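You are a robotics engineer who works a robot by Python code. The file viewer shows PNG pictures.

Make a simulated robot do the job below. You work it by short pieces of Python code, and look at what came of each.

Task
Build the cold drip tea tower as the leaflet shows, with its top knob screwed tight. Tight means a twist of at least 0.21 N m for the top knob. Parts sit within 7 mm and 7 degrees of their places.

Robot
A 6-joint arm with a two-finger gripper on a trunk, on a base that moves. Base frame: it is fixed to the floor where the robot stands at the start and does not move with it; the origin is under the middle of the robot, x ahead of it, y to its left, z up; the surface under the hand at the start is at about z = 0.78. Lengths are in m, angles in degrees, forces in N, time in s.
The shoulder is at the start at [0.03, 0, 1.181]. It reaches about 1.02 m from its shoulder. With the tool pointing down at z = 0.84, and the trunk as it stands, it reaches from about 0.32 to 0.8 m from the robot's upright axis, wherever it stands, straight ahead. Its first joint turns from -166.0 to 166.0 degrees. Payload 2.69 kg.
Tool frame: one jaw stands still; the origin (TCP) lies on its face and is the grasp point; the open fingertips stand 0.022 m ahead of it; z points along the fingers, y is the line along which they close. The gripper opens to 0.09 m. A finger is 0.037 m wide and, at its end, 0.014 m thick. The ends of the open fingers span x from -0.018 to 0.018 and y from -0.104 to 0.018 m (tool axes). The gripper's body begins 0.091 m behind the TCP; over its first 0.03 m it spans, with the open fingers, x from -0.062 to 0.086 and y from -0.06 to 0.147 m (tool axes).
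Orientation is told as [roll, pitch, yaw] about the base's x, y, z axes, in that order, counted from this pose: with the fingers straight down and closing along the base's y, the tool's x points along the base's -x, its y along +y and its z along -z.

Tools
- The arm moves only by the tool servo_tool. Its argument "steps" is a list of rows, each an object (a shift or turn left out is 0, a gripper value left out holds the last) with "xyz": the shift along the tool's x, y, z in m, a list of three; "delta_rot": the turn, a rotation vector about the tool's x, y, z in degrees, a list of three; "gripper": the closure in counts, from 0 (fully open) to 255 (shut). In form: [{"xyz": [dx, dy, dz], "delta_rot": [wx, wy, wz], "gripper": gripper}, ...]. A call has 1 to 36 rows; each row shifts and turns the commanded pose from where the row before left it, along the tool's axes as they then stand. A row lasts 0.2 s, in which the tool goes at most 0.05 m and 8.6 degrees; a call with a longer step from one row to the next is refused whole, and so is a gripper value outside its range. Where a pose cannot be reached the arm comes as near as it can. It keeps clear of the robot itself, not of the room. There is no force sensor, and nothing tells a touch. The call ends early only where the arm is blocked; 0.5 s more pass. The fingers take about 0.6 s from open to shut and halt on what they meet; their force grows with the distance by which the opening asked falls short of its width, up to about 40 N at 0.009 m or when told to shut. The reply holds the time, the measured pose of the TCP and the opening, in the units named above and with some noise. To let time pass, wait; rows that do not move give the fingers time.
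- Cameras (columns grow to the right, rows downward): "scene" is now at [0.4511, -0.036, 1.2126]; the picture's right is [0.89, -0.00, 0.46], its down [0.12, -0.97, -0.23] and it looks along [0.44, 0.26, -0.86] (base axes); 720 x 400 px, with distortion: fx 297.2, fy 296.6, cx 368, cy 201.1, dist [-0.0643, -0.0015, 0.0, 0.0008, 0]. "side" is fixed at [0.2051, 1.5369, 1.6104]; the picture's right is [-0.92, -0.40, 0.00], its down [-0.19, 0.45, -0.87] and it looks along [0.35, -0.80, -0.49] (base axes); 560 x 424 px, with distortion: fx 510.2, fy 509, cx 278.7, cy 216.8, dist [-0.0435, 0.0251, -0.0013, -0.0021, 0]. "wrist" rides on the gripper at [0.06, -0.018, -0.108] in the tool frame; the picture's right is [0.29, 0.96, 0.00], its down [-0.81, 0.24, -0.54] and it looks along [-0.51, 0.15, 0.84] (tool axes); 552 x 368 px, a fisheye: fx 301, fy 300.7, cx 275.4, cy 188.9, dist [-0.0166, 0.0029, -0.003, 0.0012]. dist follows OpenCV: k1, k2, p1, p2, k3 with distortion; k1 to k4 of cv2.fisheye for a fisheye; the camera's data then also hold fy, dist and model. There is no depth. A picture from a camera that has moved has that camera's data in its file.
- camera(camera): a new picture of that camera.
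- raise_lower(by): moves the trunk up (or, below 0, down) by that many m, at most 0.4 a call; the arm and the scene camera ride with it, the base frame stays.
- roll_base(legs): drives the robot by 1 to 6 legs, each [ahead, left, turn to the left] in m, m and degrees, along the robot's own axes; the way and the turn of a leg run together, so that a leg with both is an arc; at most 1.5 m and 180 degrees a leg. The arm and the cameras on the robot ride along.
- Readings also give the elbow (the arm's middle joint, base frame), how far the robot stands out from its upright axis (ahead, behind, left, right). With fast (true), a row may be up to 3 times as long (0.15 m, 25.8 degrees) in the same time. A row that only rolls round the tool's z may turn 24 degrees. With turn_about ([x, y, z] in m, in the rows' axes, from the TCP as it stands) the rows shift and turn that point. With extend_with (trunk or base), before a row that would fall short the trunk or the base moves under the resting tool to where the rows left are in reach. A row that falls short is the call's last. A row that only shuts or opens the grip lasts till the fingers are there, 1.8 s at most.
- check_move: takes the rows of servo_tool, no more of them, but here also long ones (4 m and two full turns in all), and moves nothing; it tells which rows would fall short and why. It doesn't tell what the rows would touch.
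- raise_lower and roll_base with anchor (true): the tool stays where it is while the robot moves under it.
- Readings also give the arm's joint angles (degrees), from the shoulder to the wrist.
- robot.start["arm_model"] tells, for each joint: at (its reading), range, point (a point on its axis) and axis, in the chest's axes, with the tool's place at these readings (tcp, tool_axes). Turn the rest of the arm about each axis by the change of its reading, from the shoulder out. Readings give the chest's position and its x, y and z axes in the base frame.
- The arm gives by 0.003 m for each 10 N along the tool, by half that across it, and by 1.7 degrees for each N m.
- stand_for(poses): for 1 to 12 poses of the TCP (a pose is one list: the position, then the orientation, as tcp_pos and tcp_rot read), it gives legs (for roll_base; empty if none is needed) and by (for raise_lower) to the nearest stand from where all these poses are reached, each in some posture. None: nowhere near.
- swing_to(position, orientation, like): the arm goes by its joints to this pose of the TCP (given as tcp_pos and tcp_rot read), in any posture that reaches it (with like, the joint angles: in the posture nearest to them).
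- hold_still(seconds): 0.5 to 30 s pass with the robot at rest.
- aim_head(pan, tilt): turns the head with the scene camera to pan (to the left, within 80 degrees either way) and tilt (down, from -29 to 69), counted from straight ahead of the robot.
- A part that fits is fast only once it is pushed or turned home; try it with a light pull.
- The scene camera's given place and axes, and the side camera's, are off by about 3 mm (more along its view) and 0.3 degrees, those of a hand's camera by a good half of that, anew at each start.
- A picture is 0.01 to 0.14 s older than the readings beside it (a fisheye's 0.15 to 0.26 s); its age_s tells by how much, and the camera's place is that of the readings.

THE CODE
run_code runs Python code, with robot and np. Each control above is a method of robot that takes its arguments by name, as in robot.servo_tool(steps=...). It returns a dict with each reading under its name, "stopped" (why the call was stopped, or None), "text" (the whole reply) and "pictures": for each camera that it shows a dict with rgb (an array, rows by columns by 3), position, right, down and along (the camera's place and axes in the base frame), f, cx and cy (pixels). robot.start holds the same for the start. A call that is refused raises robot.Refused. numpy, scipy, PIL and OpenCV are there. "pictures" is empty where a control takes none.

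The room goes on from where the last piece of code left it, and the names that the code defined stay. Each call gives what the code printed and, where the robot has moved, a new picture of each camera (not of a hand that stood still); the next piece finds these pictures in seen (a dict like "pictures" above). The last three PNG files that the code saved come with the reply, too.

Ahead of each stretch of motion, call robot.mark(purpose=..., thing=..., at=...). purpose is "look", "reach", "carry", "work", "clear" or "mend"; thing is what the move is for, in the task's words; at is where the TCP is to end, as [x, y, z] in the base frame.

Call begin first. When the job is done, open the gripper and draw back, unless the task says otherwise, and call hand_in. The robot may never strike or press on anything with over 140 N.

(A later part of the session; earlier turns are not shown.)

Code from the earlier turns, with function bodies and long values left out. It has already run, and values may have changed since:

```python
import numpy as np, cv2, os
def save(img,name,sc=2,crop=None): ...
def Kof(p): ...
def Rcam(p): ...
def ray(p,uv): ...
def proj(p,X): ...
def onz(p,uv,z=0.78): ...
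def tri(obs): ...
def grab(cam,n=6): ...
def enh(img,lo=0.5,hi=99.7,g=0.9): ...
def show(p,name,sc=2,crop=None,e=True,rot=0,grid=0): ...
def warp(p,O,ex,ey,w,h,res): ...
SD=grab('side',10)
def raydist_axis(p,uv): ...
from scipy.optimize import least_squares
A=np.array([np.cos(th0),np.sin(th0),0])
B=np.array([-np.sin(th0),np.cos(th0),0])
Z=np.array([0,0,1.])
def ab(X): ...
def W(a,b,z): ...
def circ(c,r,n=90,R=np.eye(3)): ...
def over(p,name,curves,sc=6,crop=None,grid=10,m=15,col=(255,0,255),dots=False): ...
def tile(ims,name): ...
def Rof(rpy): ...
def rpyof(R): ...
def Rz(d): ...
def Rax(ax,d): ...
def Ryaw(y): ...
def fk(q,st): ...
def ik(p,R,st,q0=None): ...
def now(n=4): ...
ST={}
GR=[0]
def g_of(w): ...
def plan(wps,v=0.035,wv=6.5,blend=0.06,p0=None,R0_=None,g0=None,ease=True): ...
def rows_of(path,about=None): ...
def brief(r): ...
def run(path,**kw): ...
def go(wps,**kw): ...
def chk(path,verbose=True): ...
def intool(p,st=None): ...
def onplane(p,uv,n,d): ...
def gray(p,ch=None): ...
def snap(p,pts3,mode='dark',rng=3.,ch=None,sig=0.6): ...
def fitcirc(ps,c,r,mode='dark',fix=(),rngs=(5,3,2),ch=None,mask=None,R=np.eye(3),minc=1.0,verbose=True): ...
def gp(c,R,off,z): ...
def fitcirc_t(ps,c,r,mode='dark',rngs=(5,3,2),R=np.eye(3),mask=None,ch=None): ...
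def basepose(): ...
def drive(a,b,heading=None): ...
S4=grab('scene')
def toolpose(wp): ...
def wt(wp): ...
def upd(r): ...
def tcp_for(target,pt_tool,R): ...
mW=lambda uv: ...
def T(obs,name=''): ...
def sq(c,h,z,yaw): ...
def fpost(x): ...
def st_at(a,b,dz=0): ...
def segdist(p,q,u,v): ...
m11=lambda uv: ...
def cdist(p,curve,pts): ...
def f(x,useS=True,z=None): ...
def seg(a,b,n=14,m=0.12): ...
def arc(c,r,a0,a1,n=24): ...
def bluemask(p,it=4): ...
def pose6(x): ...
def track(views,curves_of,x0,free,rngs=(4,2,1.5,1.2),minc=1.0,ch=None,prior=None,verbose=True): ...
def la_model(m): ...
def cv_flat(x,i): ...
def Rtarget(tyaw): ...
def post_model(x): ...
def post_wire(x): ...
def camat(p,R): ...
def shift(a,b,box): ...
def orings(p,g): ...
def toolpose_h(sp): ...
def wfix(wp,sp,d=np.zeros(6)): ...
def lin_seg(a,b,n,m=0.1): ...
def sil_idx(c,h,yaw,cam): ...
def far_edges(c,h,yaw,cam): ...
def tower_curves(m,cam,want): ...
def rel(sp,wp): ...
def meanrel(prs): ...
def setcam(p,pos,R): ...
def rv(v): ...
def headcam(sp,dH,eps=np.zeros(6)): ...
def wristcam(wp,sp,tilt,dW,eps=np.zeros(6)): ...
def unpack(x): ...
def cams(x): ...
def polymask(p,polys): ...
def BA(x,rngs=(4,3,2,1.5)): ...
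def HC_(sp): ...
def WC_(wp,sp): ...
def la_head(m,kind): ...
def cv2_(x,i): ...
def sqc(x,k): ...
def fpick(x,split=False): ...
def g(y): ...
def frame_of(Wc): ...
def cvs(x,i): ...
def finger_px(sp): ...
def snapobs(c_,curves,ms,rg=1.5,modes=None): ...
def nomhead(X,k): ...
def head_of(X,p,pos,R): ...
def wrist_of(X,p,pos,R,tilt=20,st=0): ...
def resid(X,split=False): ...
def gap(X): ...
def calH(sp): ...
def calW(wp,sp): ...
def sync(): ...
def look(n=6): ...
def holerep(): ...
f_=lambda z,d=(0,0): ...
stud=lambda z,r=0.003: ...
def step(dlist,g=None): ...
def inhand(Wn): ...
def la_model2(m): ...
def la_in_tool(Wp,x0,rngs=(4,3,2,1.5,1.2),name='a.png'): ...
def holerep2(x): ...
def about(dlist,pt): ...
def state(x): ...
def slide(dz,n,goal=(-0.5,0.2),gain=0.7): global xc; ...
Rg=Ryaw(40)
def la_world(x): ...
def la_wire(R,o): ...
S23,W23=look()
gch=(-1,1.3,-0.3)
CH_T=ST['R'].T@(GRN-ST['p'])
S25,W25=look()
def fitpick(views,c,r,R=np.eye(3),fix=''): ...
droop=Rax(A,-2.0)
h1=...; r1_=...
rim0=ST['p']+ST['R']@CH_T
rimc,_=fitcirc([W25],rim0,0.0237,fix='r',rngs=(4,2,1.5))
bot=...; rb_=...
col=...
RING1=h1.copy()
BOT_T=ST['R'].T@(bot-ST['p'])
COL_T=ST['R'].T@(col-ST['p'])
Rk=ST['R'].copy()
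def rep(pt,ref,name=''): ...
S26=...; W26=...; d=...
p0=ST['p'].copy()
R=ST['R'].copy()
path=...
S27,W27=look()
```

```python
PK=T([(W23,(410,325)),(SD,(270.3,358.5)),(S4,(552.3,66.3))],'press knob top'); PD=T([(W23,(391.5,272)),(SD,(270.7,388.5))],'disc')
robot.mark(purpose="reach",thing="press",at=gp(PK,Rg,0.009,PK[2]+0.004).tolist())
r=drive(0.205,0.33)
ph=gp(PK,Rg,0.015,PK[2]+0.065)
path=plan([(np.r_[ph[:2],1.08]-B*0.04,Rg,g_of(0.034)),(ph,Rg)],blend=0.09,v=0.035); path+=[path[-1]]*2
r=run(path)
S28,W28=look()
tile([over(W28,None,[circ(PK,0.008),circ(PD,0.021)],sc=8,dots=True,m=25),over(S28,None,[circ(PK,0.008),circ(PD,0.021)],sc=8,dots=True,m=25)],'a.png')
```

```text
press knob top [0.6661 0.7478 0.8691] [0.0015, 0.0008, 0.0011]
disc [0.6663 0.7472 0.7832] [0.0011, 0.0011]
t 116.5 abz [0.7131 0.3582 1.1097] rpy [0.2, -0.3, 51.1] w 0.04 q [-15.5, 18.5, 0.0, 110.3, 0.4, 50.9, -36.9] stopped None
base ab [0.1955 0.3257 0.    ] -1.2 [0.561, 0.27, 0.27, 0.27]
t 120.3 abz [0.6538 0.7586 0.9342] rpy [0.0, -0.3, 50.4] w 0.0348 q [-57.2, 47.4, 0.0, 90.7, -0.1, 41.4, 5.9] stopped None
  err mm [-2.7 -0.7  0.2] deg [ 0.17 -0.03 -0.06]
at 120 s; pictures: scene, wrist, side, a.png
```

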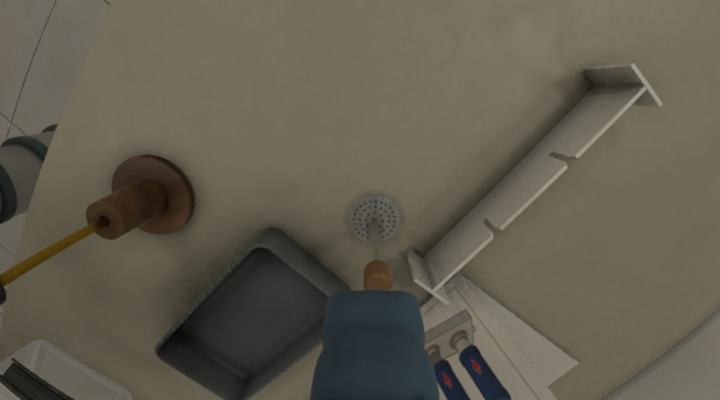

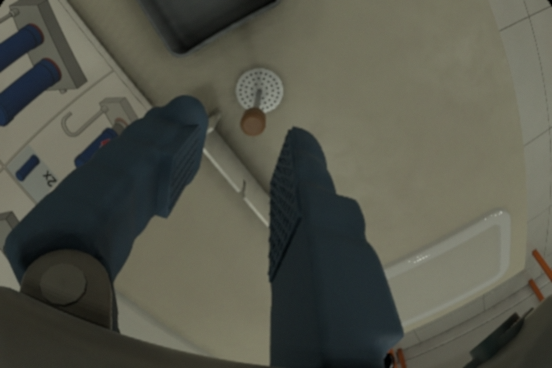

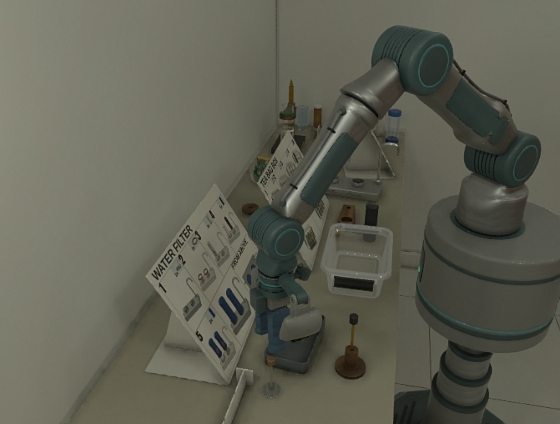

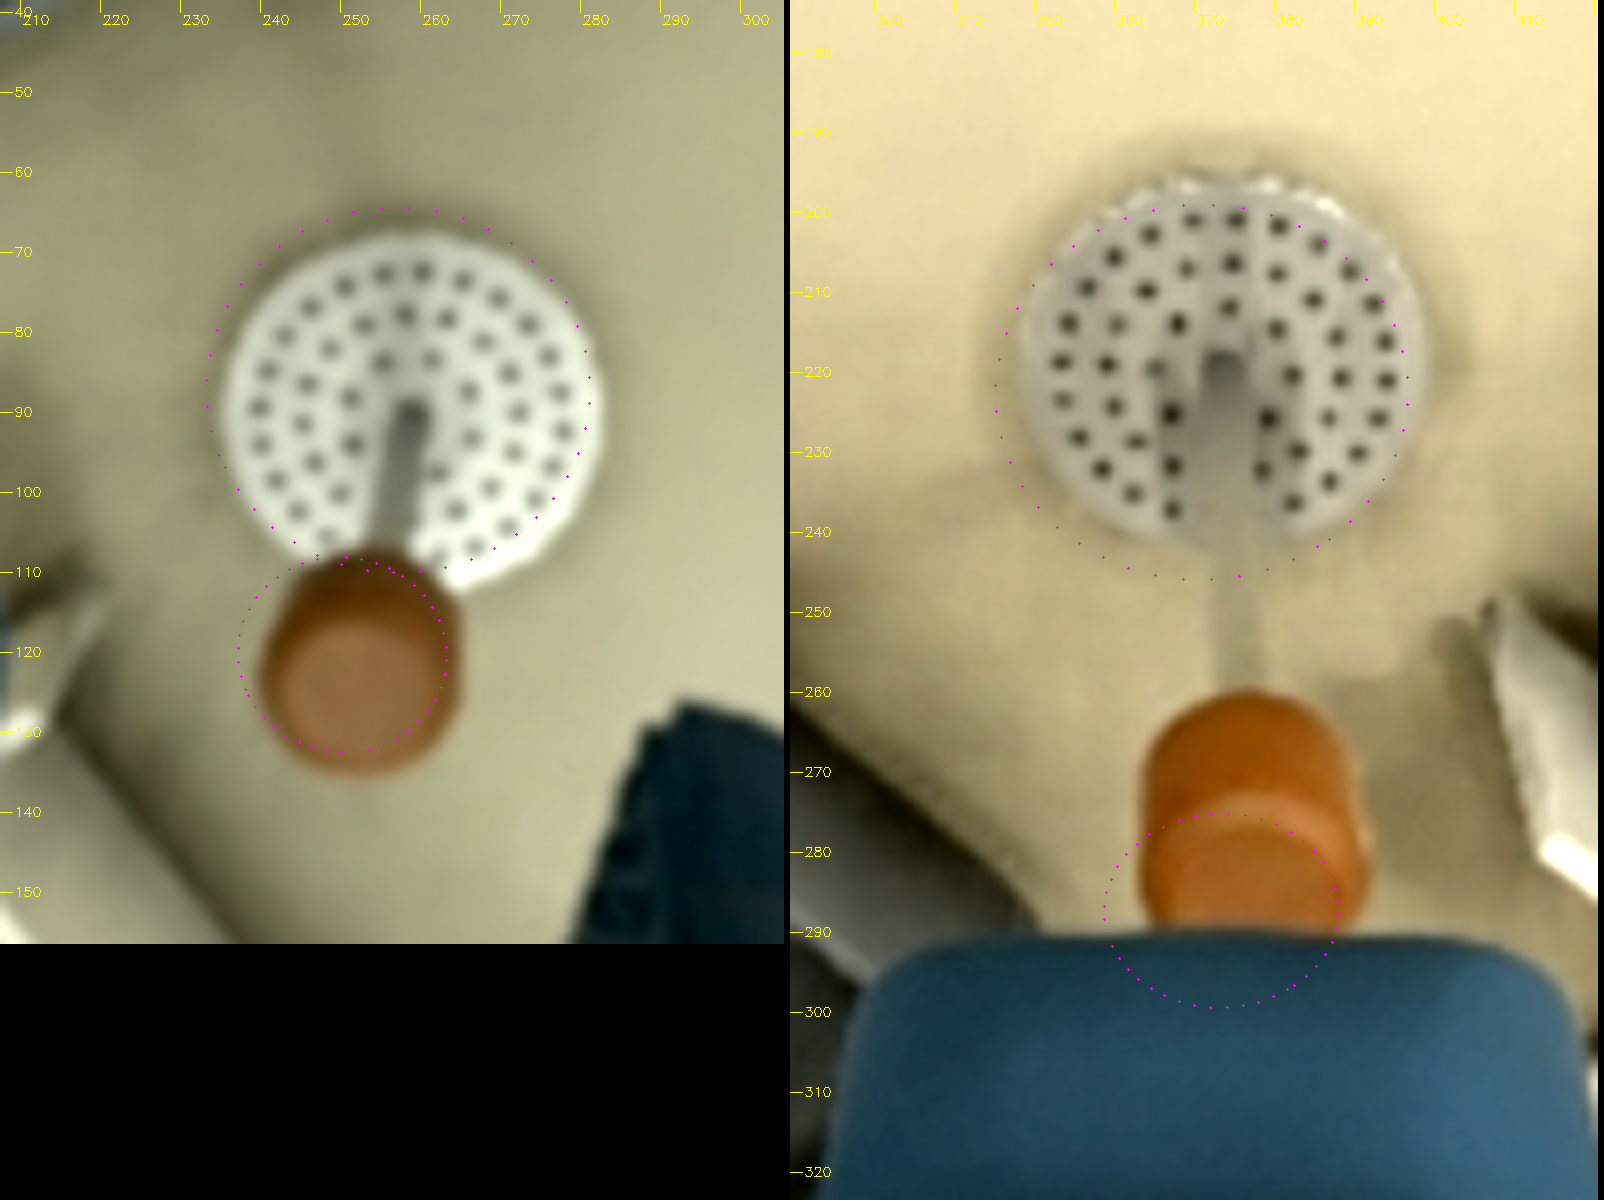

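```python
PD,rd=fitpick([(W28,[(259.3,67.3),(283,90),(235.3,90),(242.5,73.5),(276,73.7),(276,106.5)]),(S28,[(373.5,195.7),(348.3,219),(399,219),(355.5,202.7),(392,202.7),(355.5,235),(391.5,235)])],PD,0.021)
PK,rk=fitpick([(W28,[(252.3,135.3),(239.8,124),(265,124),(243.3,132),(261.3,132)]),(S28,[(377,272.3),(363,284),(392,284)])],PK,0.008)
PKb,_=fitpick([(W28,[(254,107),(246,110),(262,110.5)]),(S28,[(376.3,259.8),(366,264),(386.5,264)])],np.r_[PK[:2],PK[2]-0.013],rk,fix='xyr')
zk=(PK[2]+0.0015+PKb[2])/2; print('knob mid',zk)
pg=gp(PK,Rg,rk+0.0005,zk+0.012)
robot.mark(purpose="reach",thing="press",at=pg.tolist())
path=plan([(gp(PK,Rg,rk+0.005,pg[2]+0.02),Rg,g_of(0.03)),(gp(PK,Rg,rk+0.0035,pg[2]+0.001),Rg)],v=0.016,blend=0.006)
r=run(path)
print('knob in tool',ST['R'].T@(np.r_[PK[:2],zk]-ST['p']))
e=ab(pg-ST['p'])*1000
p0=ST['p'].copy(); R=ST['R'].copy()
path=[(p0,R,GR[0]),(pg,R,g_of(0.025)),(pg,R,g_of(0.019)),(pg,R,g_of(0.010)),(pg,R,g_of(0.010)),(pg,R,g_of(0.010))]
r=run(path)
S29,W29=look()
tile([show(W29,None,6,(190,50,330,220),grid=20),show(S29,None,6,(310,190,440,330),grid=20)],'b.png')
```

```text
pick fit ab [0.6665 0.7505 0.781 ] r 0.0209 res 0.58
pick fit ab [0.6666 0.7505 0.8684] r 0.0078 res 0.39
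pick fit ab [0.6666 0.7505 0.8564] r 0.0078 res 0.99
knob mid 0.8631465805424304
t 122.0 abz [0.6613 0.76   0.8747] rpy [-0.1, 0.0, 50.4] w 0.0302 q [-56.8, 54.1, 0.0, 88.1, -0.1, 37.5, 5.4] stopped None
  err mm [ 2.   0.9 -1.4] deg [-0.06  0.18 -0.06]
knob in tool [ 0.002  -0.0107  0.0116]
t 123.4 abz [0.662  0.7578 0.8744] rpy [-0.3, 0.2, 50.3] w 0.0146 q [-56.7, 54.2, 0.0, 88.1, -0.7, 37.9, 5.9] stopped None
  err mm [ 0.7  0.9 -0.7] deg [-0.47 -0.15 -0.03]
at 123 s; pictures: scene, wrist, side, b.png
```

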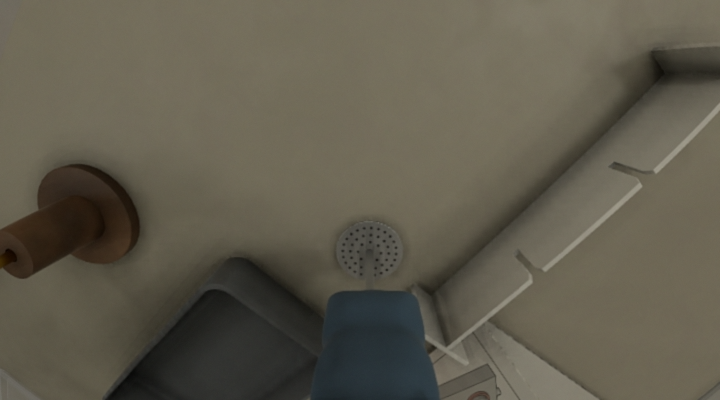

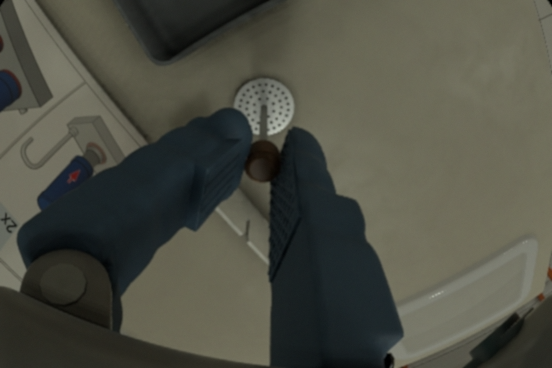

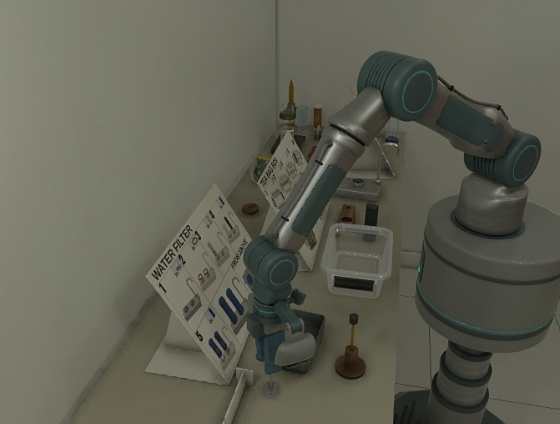

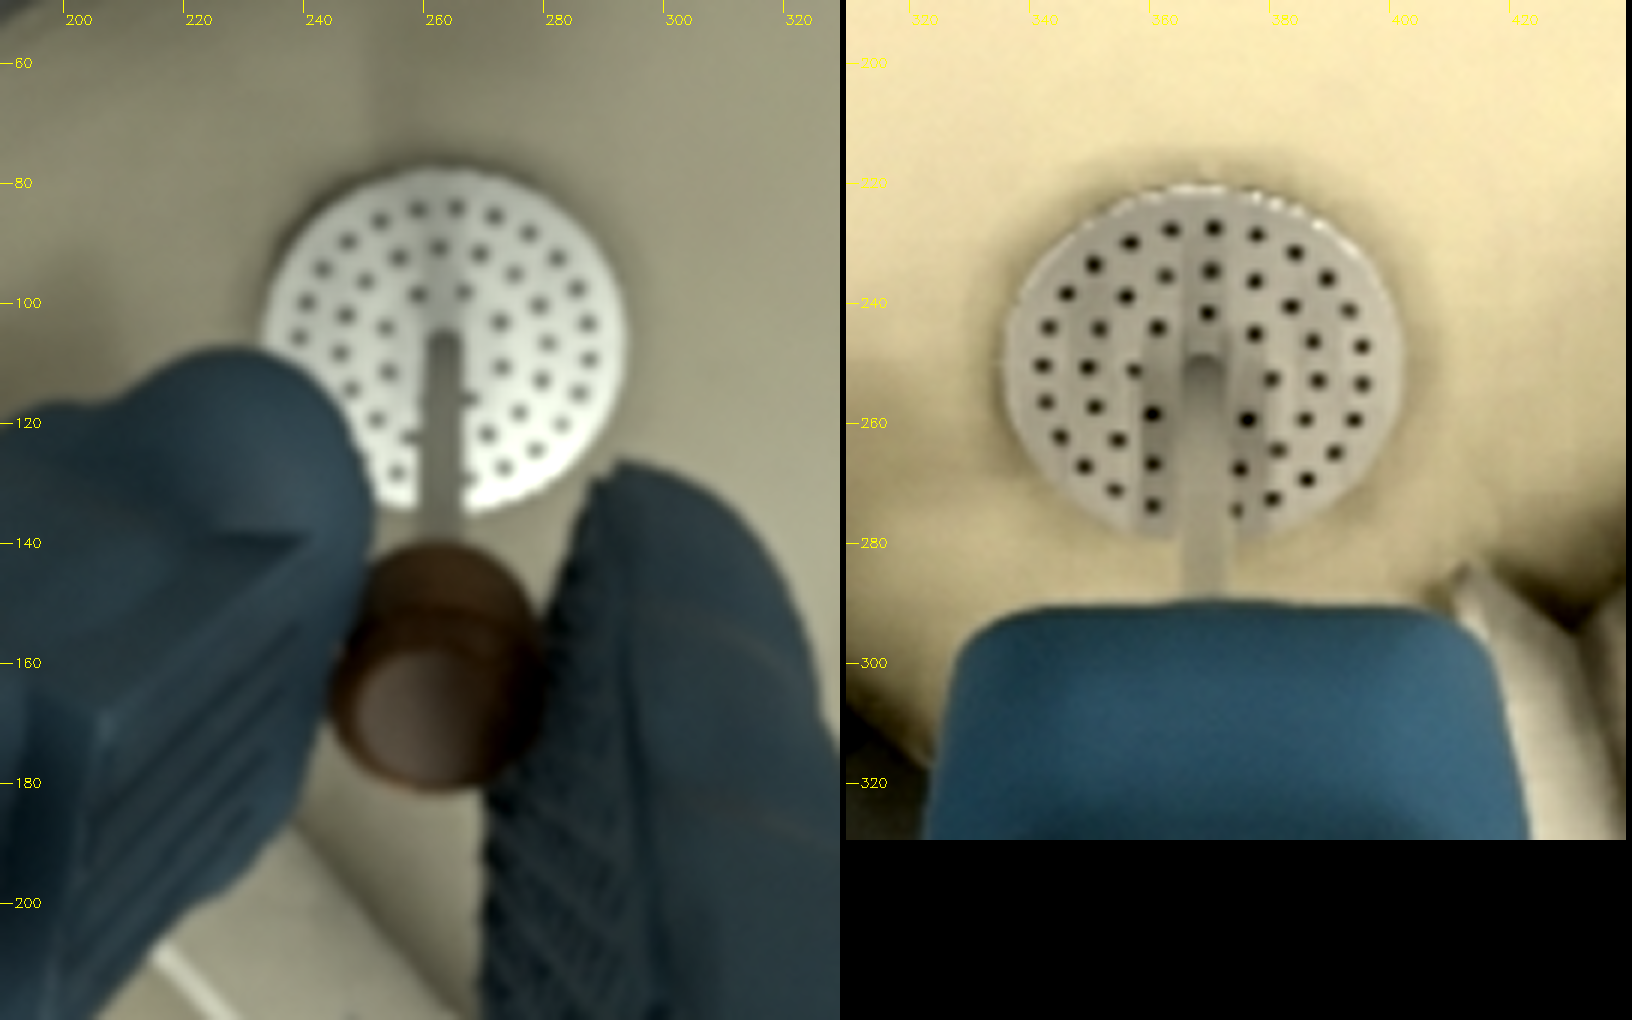

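```python
PD_T=ST['R'].T@(PD-ST['p']); print(PD_T)
CHR=RING1+Z*0.0376+B*0.001
robot.mark(purpose="carry",thing="press",at=tcp_for(CHR-Z*0.068,PD_T,Rg).tolist())
p0=ST['p'].copy()
path=plan([(np.r_[p0[:2],1.15],Rg),(W(0.72,0.28,1.165),Rg)],blend=0.08,v=0.035)
r=run(path)
r=drive(0.205,-0.50)
ph=tcp_for(CHR+Z*0.035,PD_T,Rg)
path=plan([(np.r_[ph[:2],1.16],Rg),(ph,Rg)],blend=0.04,v=0.03); path+=[path[-1]]*2
r=run(path)
S30,W30=look()
tile([show(W30,None,7,(200,40,320,190),grid=10),show(S30,None,7,(310,180,440,310),grid=10)],'b.png')
```

```text
[ 0.0005 -0.008   0.0935]
t 129.3 abz [0.7219 0.2775 1.1627] rpy [0.2, -0.7, 50.5] w 0.0146 q [-6.1, 16.0, 0.0, 104.8, 0.6, 58.7, -45.7] stopped None
  err mm [ 1.9 -2.5 -2.3] deg [ 0.47 -0.04 -0.06]
t 133.8 abz [ 0.7323 -0.5584  1.1627] rpy [0.1, -0.6, 49.7] w 0.0146 q [-6.1, 16.0, 0.0, 104.8, 0.6, 58.7, -45.6] stopped None
base ab [ 0.2065 -0.504   0.    ] -1.7 [0.585, 0.27, 0.27, 0.27]
t 136.9 abz [ 0.916  -0.5752  1.1085] rpy [-0.2, -0.4, 50.2] w 0.0146 q [-6.5, 44.1, 0.0, 66.7, 0.2, 68.7, -45.6] stopped None
  err mm [ 0.1 -0.9  1.6] deg [ 0.15 -0.1  -0.27]
at 137 s; pictures: scene, wrist, side, b.png
```

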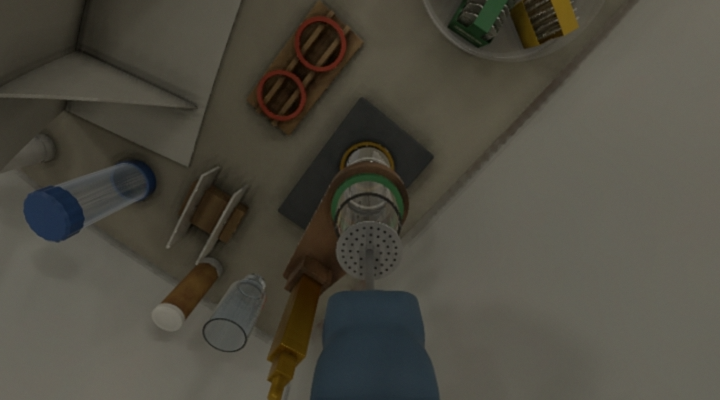

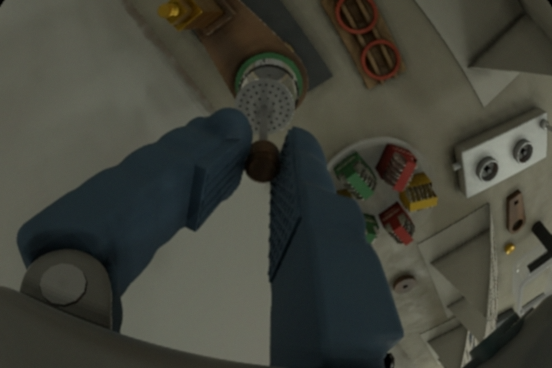

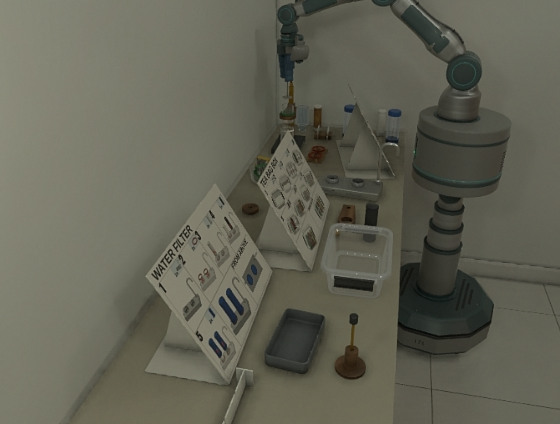

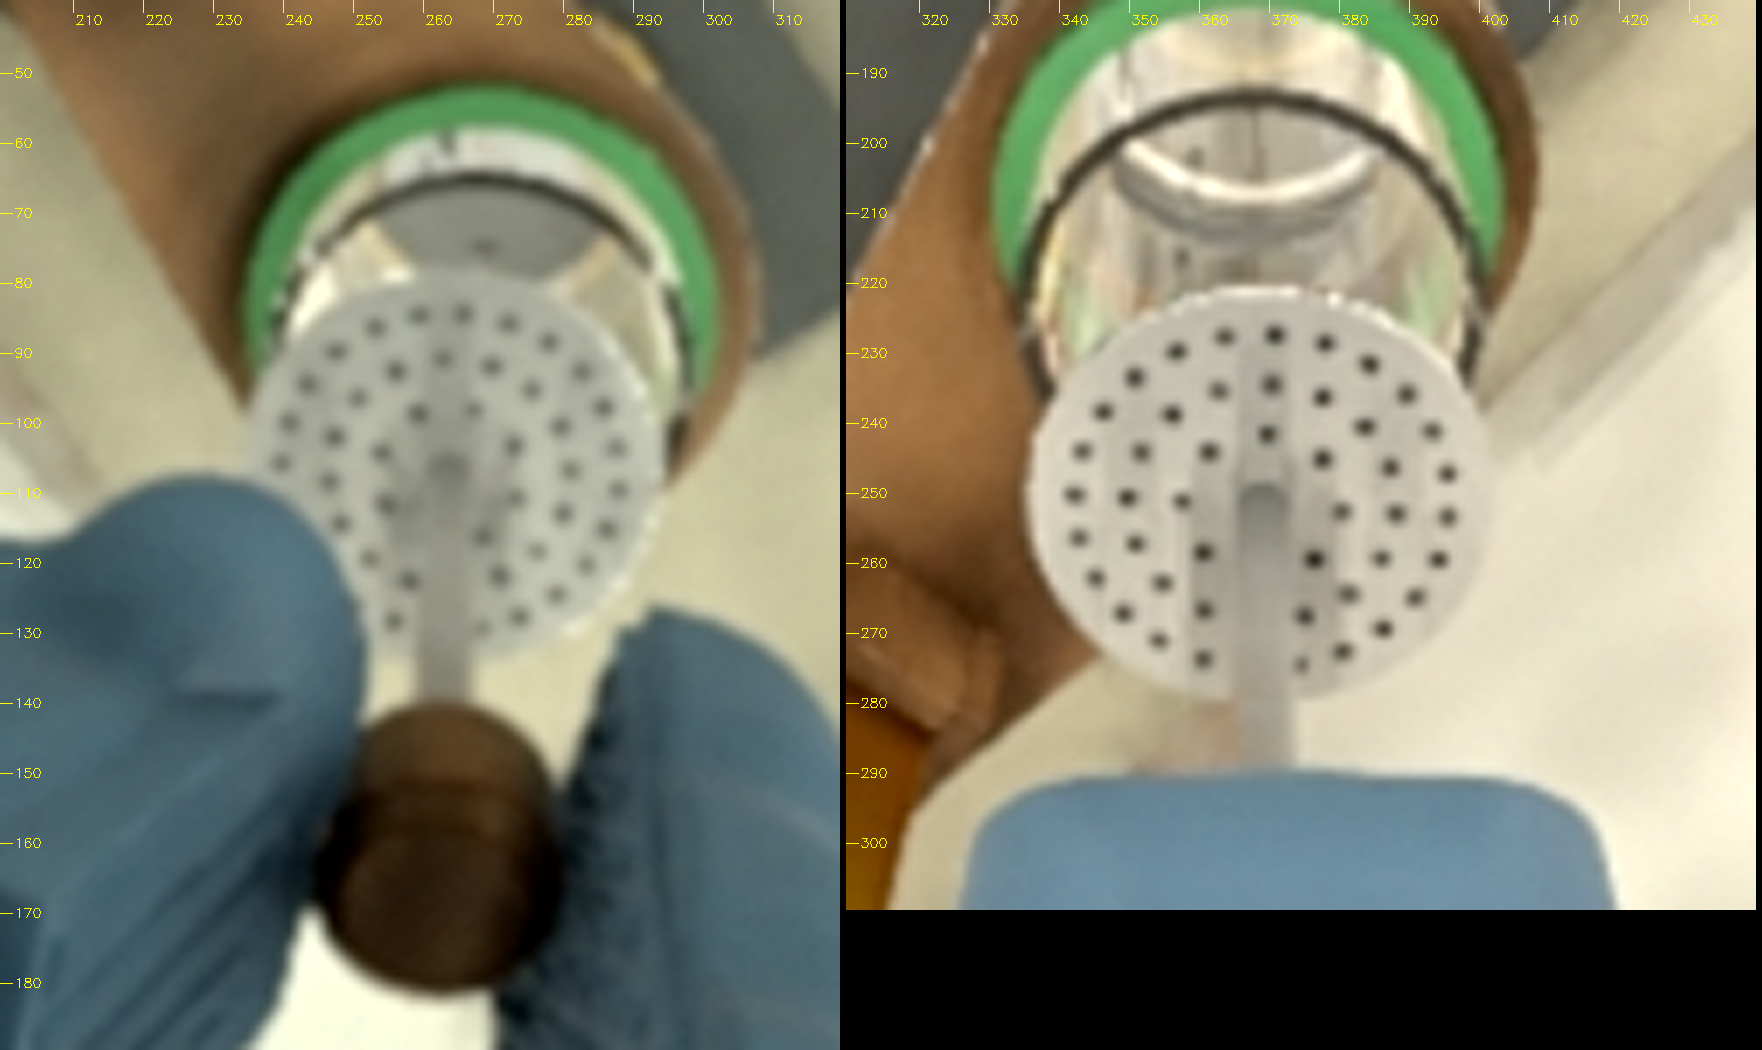

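```python
CHR,_=fitcirc([W30,S30],CHR,0.0237,fix='r',rngs=(4,3,2),mask=[lambda uv:uv[:,1]<84,lambda uv:uv[:,1]<230],R=droop)
dsc,_=fitpick([(W30,[(263.5,77.7),(294,105),(285,86),(242,86),(286,126)]),(S30,[(369,220.5),(335,249),(345,229.5),(393,230),(345,270),(358,277.5)])],ST['p']+ST['R']@PD_T,0.0209,fix='r')
tile([over(W30,None,[circ(CHR,.0237,R=droop),circ(dsc,.0209)],sc=7,dots=True),over(S30,None,[circ(CHR,.0237,R=droop),circ(dsc,.0209)],sc=7,dots=True)],'a.png')
PD_T=ST['R'].T@(dsc-ST['p']); print(PD_T); Rk=ST['R'].copy(); d=rep(PD_T,CHR,'disc-rim')
axis=droop@Z; print('axis',ab(axis))
if np.abs(d[:2]).max()<4:
    r=run(plan([(tcp_for(CHR+Z*0.007,PD_T,Rk),Rk)],v=0.012)); d=rep(PD_T,CHR,'disc-rim')
    r=step([(-d[0]*.8,-d[1]*.8,-2),(-d[0]*.8,-d[1]*.8,-7),(-d[0]*.8,-d[1]*.8,-14),(-d[0]*.8,-d[1]*.8,-16)]); d=rep(PD_T,CHR,'disc-rim')
    S31,W31=look(3); print('shift in hand',shift(S30,S31,(345,228,395,272)),shift(W30,W31,(245,84,285,128)))
```

```text
fit [ 1.0109 -0.404   0.9802  0.0237] ab [ 0.9203 -0.5815  0.9802] n 82 med res 0.1
pick fit ab [ 0.9221 -0.5823  1.0157] r 0.0209 res 0.44
[ 0.0002 -0.0094  0.0928]
disc-rim [ 1.75 -0.88 35.47]
axis [-0.      0.0349  0.9994]
t 138.3 abz [ 0.9148 -0.574   1.079 ] rpy [-0.1, -0.2, 50.2] w 0.0146 q [-6.6, 45.3, 0.0, 69.1, 0.2, 65.1, -45.5] stopped None
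  err mm [ 0.5  0.3 -1. ] deg [-0.01  0.01 -0.01]
disc-rim [0.5  0.31 5.98]
t 139.6 abz [ 0.9152 -0.5749  1.0635] rpy [-0.1, -0.3, 50.1] w 0.0146 q [-6.5, 46.2, 0.0, 69.9, 0.2, 63.4, -45.5] stopped None
  err mm [ 0.8 -0.6  0.4] deg [ 0.   -0.04  0.  ]
  moved true [  0.39  -0.88 -15.56] reading [  1.1   -1.73 -14.6 ] reading-true [ 0.6 -0.6  0.1]
disc-rim [ 0.96 -0.59 -9.58]
shift in hand [-0.0524 -0.0919] [0.2185 0.2   ]
at 140 s; pictures: scene, wrist, side, a.png
```

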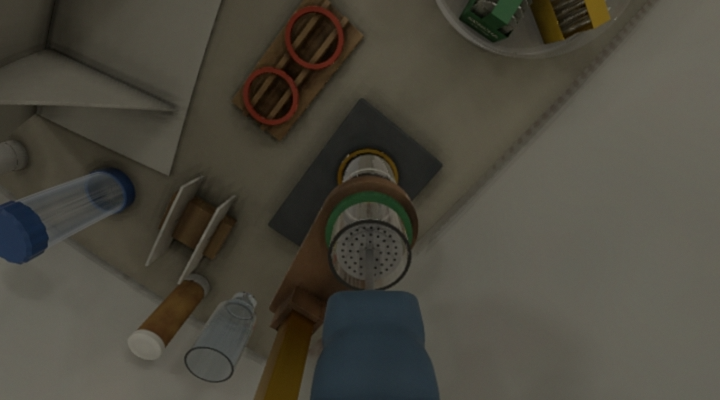

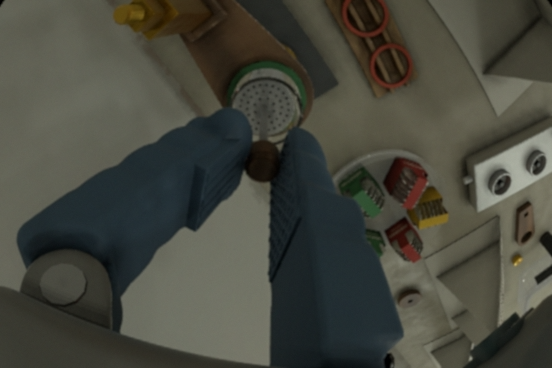

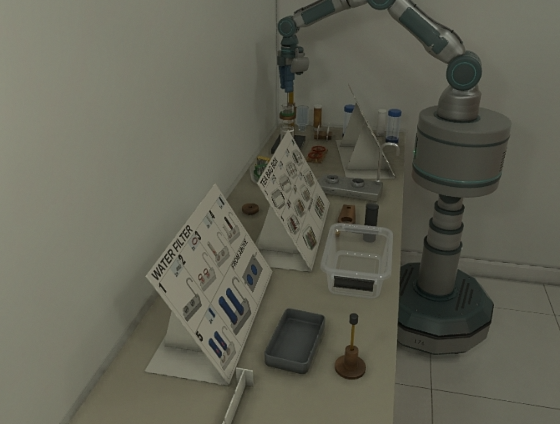

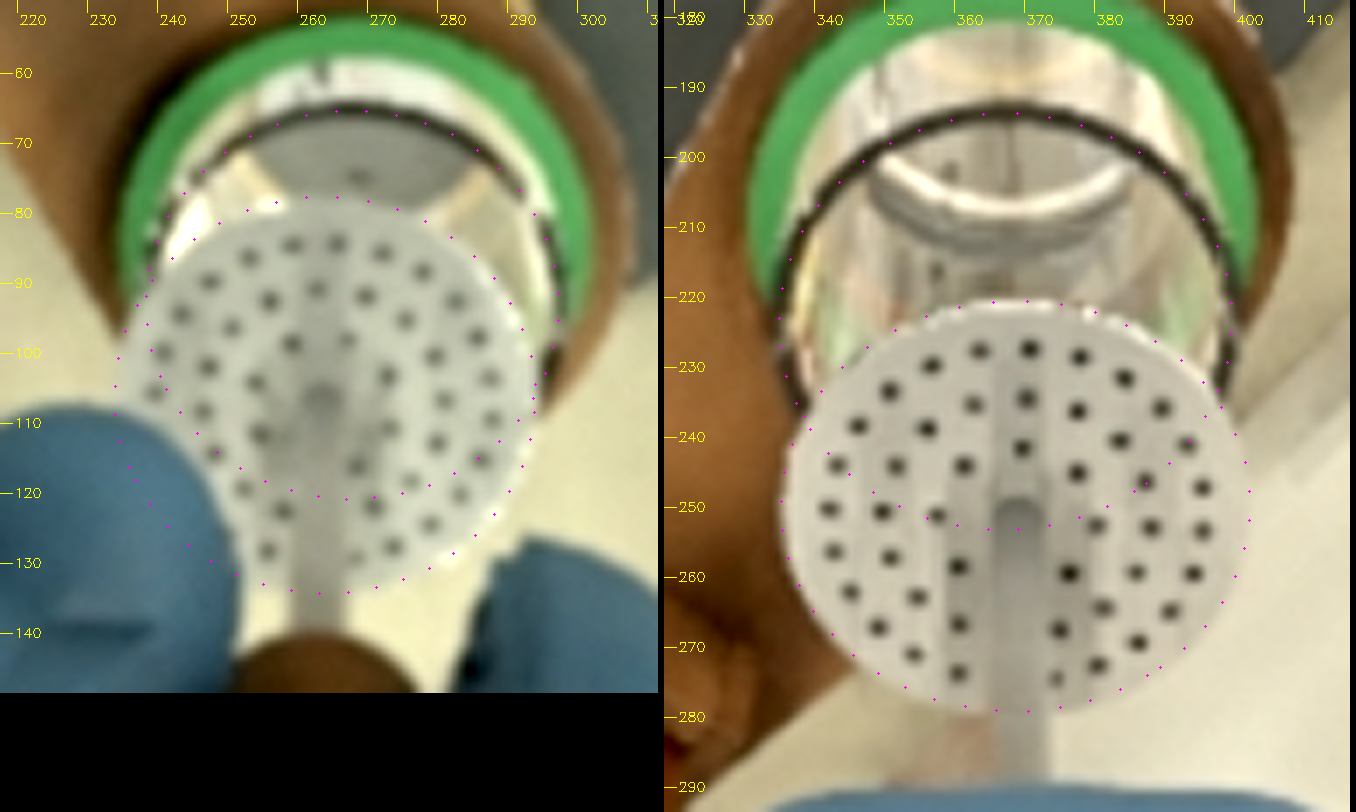

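```python
dz=-68-d[2]
r=step([(-0.9*min(1,2*u),(-1.5-d[1])*u,dz*u) for u in (0.1,0.3,0.52,0.72,0.87,0.96,1,1,1)]); d=rep(PD_T,CHR,'disc-rim')
S32,W32=look(4); print('knob shift',shift(W30,W32,(246,136,280,186)))
tile([show(W32,None,5,(170,40,350,220),grid=10),show(S32,None,5,(290,190,460,360),grid=10)],'b.png')
```

```text
t 141.8 abz [ 0.9137 -0.5756  1.0048] rpy [-0.2, -0.3, 50.2] w 0.0146 q [-6.4, 49.8, 0.0, 72.6, 0.2, 57.0, -45.6] stopped None
  err mm [-0.5  0.2 -0.2] deg [-0.04 -0.01  0.01]
  moved true [ -1.43  -0.69 -58.65] reading [ -2.17  -0.21 -57.8 ] reading-true [-0.2 -0.1  1. ]
disc-rim [ -0.47  -1.35 -68.22]
knob shift [ 0.0958 -0.273 ]
at 142 s; pictures: scene, wrist, side, b.png
```

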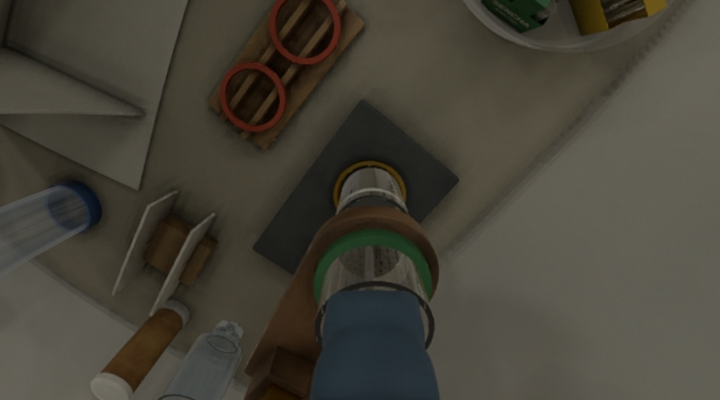

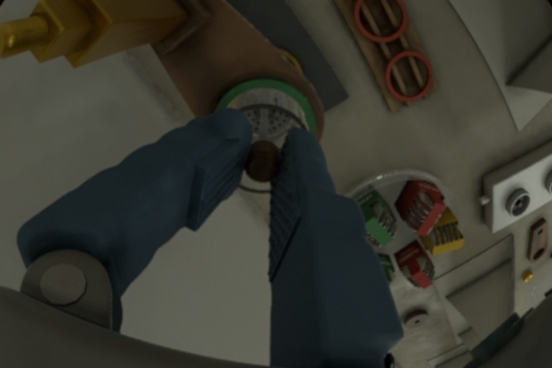

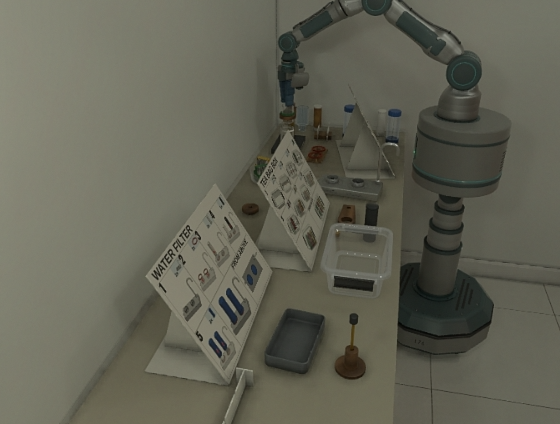

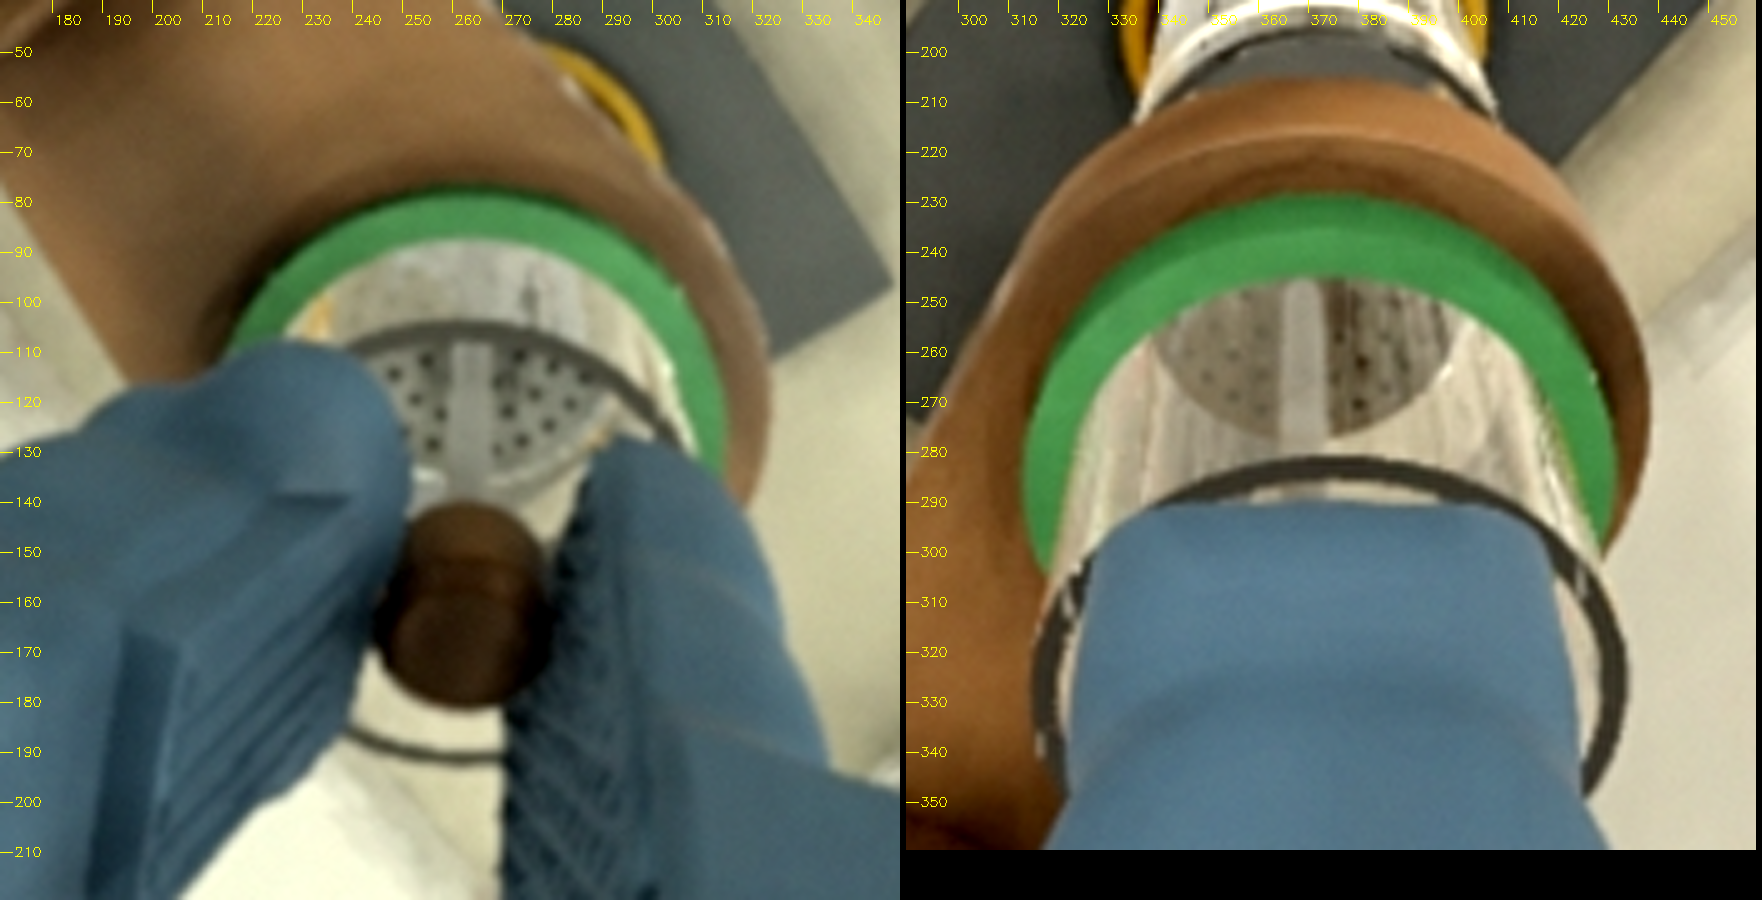

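```python
p0=ST['p'].copy(); R=ST['R'].copy(); Ru=Ryaw(95.8)
UAs=W(0.5985,-0.068,0.795)
robot.mark(purpose="clear",thing="press",at=(p0+Z*0.09).tolist())
path=[(p0,R,GR[0]),(p0,R,g_of(0.016)),(p0+R[:,1]*0.0015+Z*0.002,R,g_of(0.022)),(p0+R[:,1]*0.004+Z*0.005,R,g_of(0.026))]
ph=gp(UAs,Ru,0.0245,0.872)
path+=plan([(p0+R[:,1]*0.004+Z*0.11,R,g_of(0.03)),(np.r_[ph[:2],1.10],Ru,g_of(0.056)),(ph,Ru)],p0=path[-1][0],R0_=R,g0=g_of(0.026),blend=0.08,v=0.036)[1:]; path+=[path[-1]]*2
print(len(path),[ab(p).round(2).tolist() for p,R,g in path[::3]])
r=run(path[:9])
S33,W33=look(2)
robot.mark(purpose="reach",thing="upper arm",at=gp(UAs,Ru,0.019,0.804).tolist())
r=run(path[8:])
S34,W34=look()
tile([show(W34,None,5,(160,30,330,260),grid=10),show(S34,None,5,(300,200,520,360),grid=10)],'b.png')
```

```text
35 [[0.91, -0.58, 1.0], [0.91, -0.57, 1.01], [0.91, -0.57, 1.08], [0.87, -0.51, 1.11], [0.81, -0.43, 1.11], [0.76, -0.34, 1.11], [0.7, -0.26, 1.11], [0.64, -0.17, 1.1], [0.59, -0.09, 1.09], [0.57, -0.07, 1.01], [0.57, -0.07, 0.91], [0.57, -0.07, 0.87]]
t 143.9 abz [ 0.8897 -0.5423  1.1115] rpy [-0.4, -0.3, 53.8] w 0.0315 q [-9.2, 39.4, 0.0, 74.8, 0.0, 65.1, -46.4] stopped None
  err mm [-1.3  0.2 -0.9] deg [-0.15 -0.13  0.31]
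t 149.2 abz [ 0.5719 -0.0746  0.8707] rpy [0.0, 0.0, 106.2] w 0.0557 q [-64.7, 48.4, 0.0, 103.1, 0.0, 28.3, -43.4] stopped None
  err mm [-2.2 -4.1 -1.3] deg [-0.14  0.07  0.05]
at 149 s; pictures: scene, wrist, side, b.png
```

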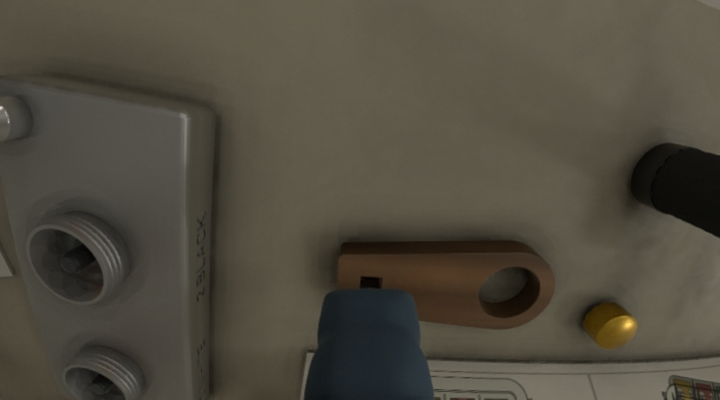

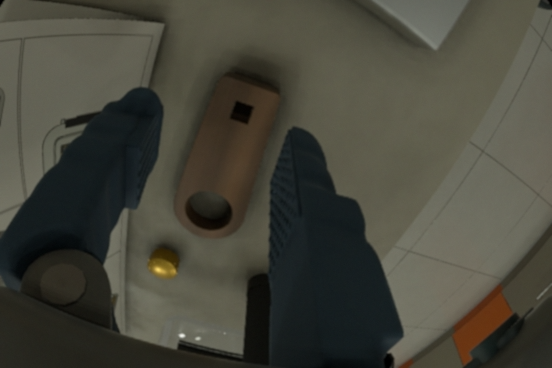

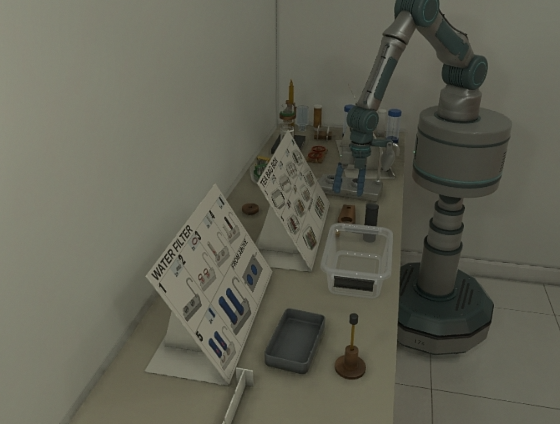

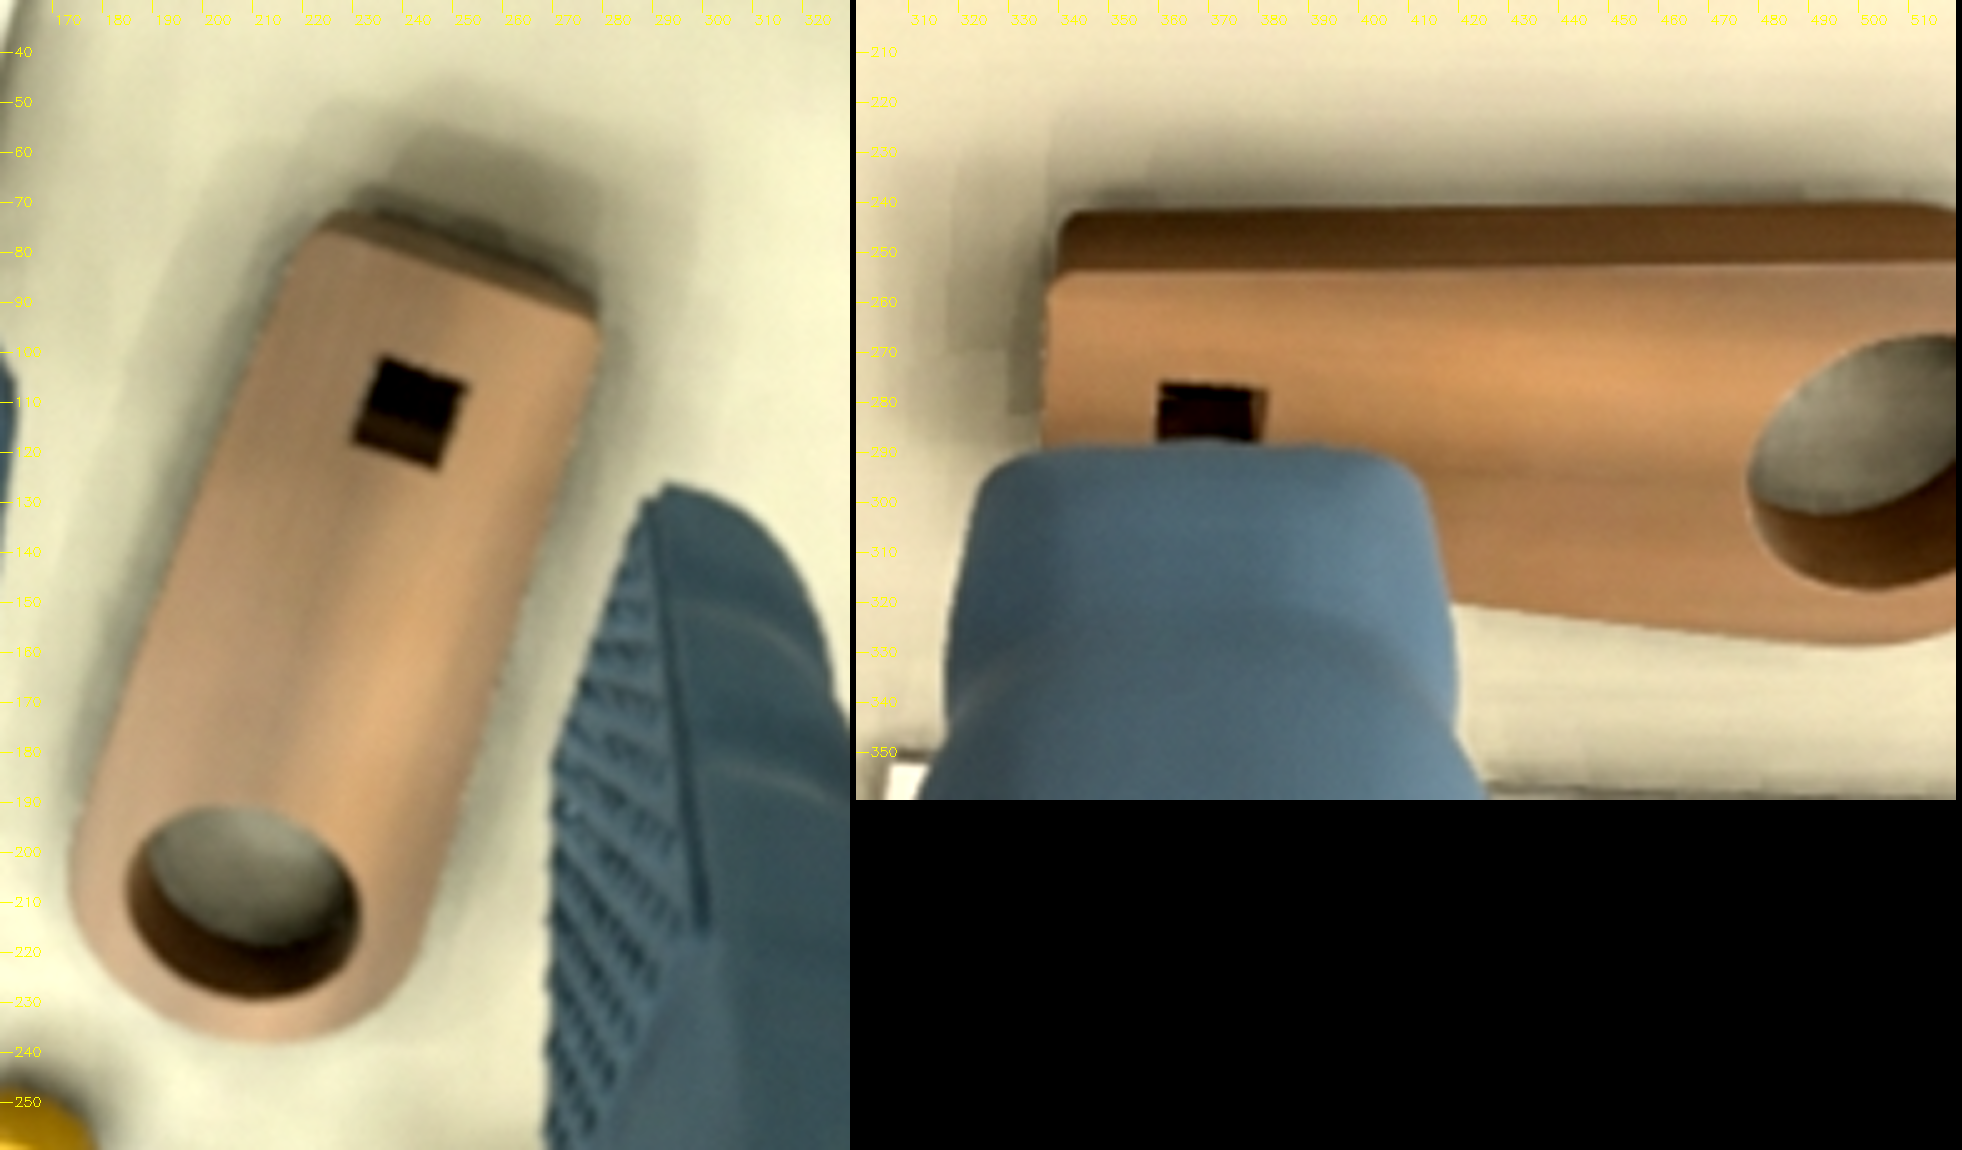

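```python
def ua_model(m,kind='w'):
    ri,ro,t,L,hs,w0,sl,e=m
    P=lambda sx,sy:(sx*hs,sy*hs,t)
    c=[seg(P(-1,-1),P(-1,1),10),seg(P(-1,1),P(1,1),10),seg(P(1,1),P(1,-1),10),seg(P(1,-1),P(-1,-1),10),
       arc((L,0,t),ri,-180,180,40),arc((L,0,t),ro,-80,80,24),seg((-0.01,w0-0.01*sl,t),(0.075,w0+0.075*sl,t),24),seg((-0.01,-w0+0.01*sl,t),(0.075,-w0-0.075*sl,t),24),seg((-e,-0.013,t),(-e,0.013,t),12)]
    if kind=='w': c+=[arc((L,0,0),ri,-55,55,14)]
    else: c+=[seg((-0.01,w0-0.01*sl,0),(0.075,w0+0.075*sl,0),24)]
    return c
e=onz(W34,[(236,100.5),(253.5,106.5),(247.5,124),(229.5,117.8)],0.7945); UAs=e.mean(0); rc=onz(W34,(208,209.5),0.7945); print(ab(UAs),ab(rc),np.linalg.norm(e-np.roll(e,1,0),axis=1))
def cvu(x,i):
    R=Rz(x[10]); o=np.array([x[8],x[9],x[11]]); return [c@R.T+o for c in ua_model(x[:8],'wh'[i])]
x0=np.r_[0.0175,0.026,0.0155,0.0845,0.0062,0.0205,0.07,0.018,UAs[:2],np.degrees(np.arctan2(*(rc-UAs)[[1,0]])),0.779]
xu=track([W34,S34],cvu,x0,list(range(12)),rngs=(4,3,3,2,1.5,1.2),ch=(0.8,0,-0.3)); print(xu,ab([xu[8],xu[9],xu[11]]))
tile([over(W34,None,cvu(xu,0),sc=5,dots=True),over(S34,None,cvu(xu,1),sc=5,dots=True)],'a.png')
```

```text
[ 0.5944 -0.0701  0.7945] [0.5931 0.0131 0.7945] [0.0126 0.0118 0.0127 0.0125]
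n 298 med 0.2 [-0.1, 0.1, -0.2, 0.6, -0.0, 0.8, 0.1, -0.1, -0.0, 0.6, -0.3, 0.2, -0.3, None, -0.0, -0.2, 0.0, -0.0, -0.0, -0.1]
[  0.0188   0.0283   0.0149   0.084    0.0062   0.0214   0.086    0.0197   0.5975   0.0394 102.06     0.7798] [ 0.5947 -0.0702  0.7798]
at 149 s; pictures: a.png
```

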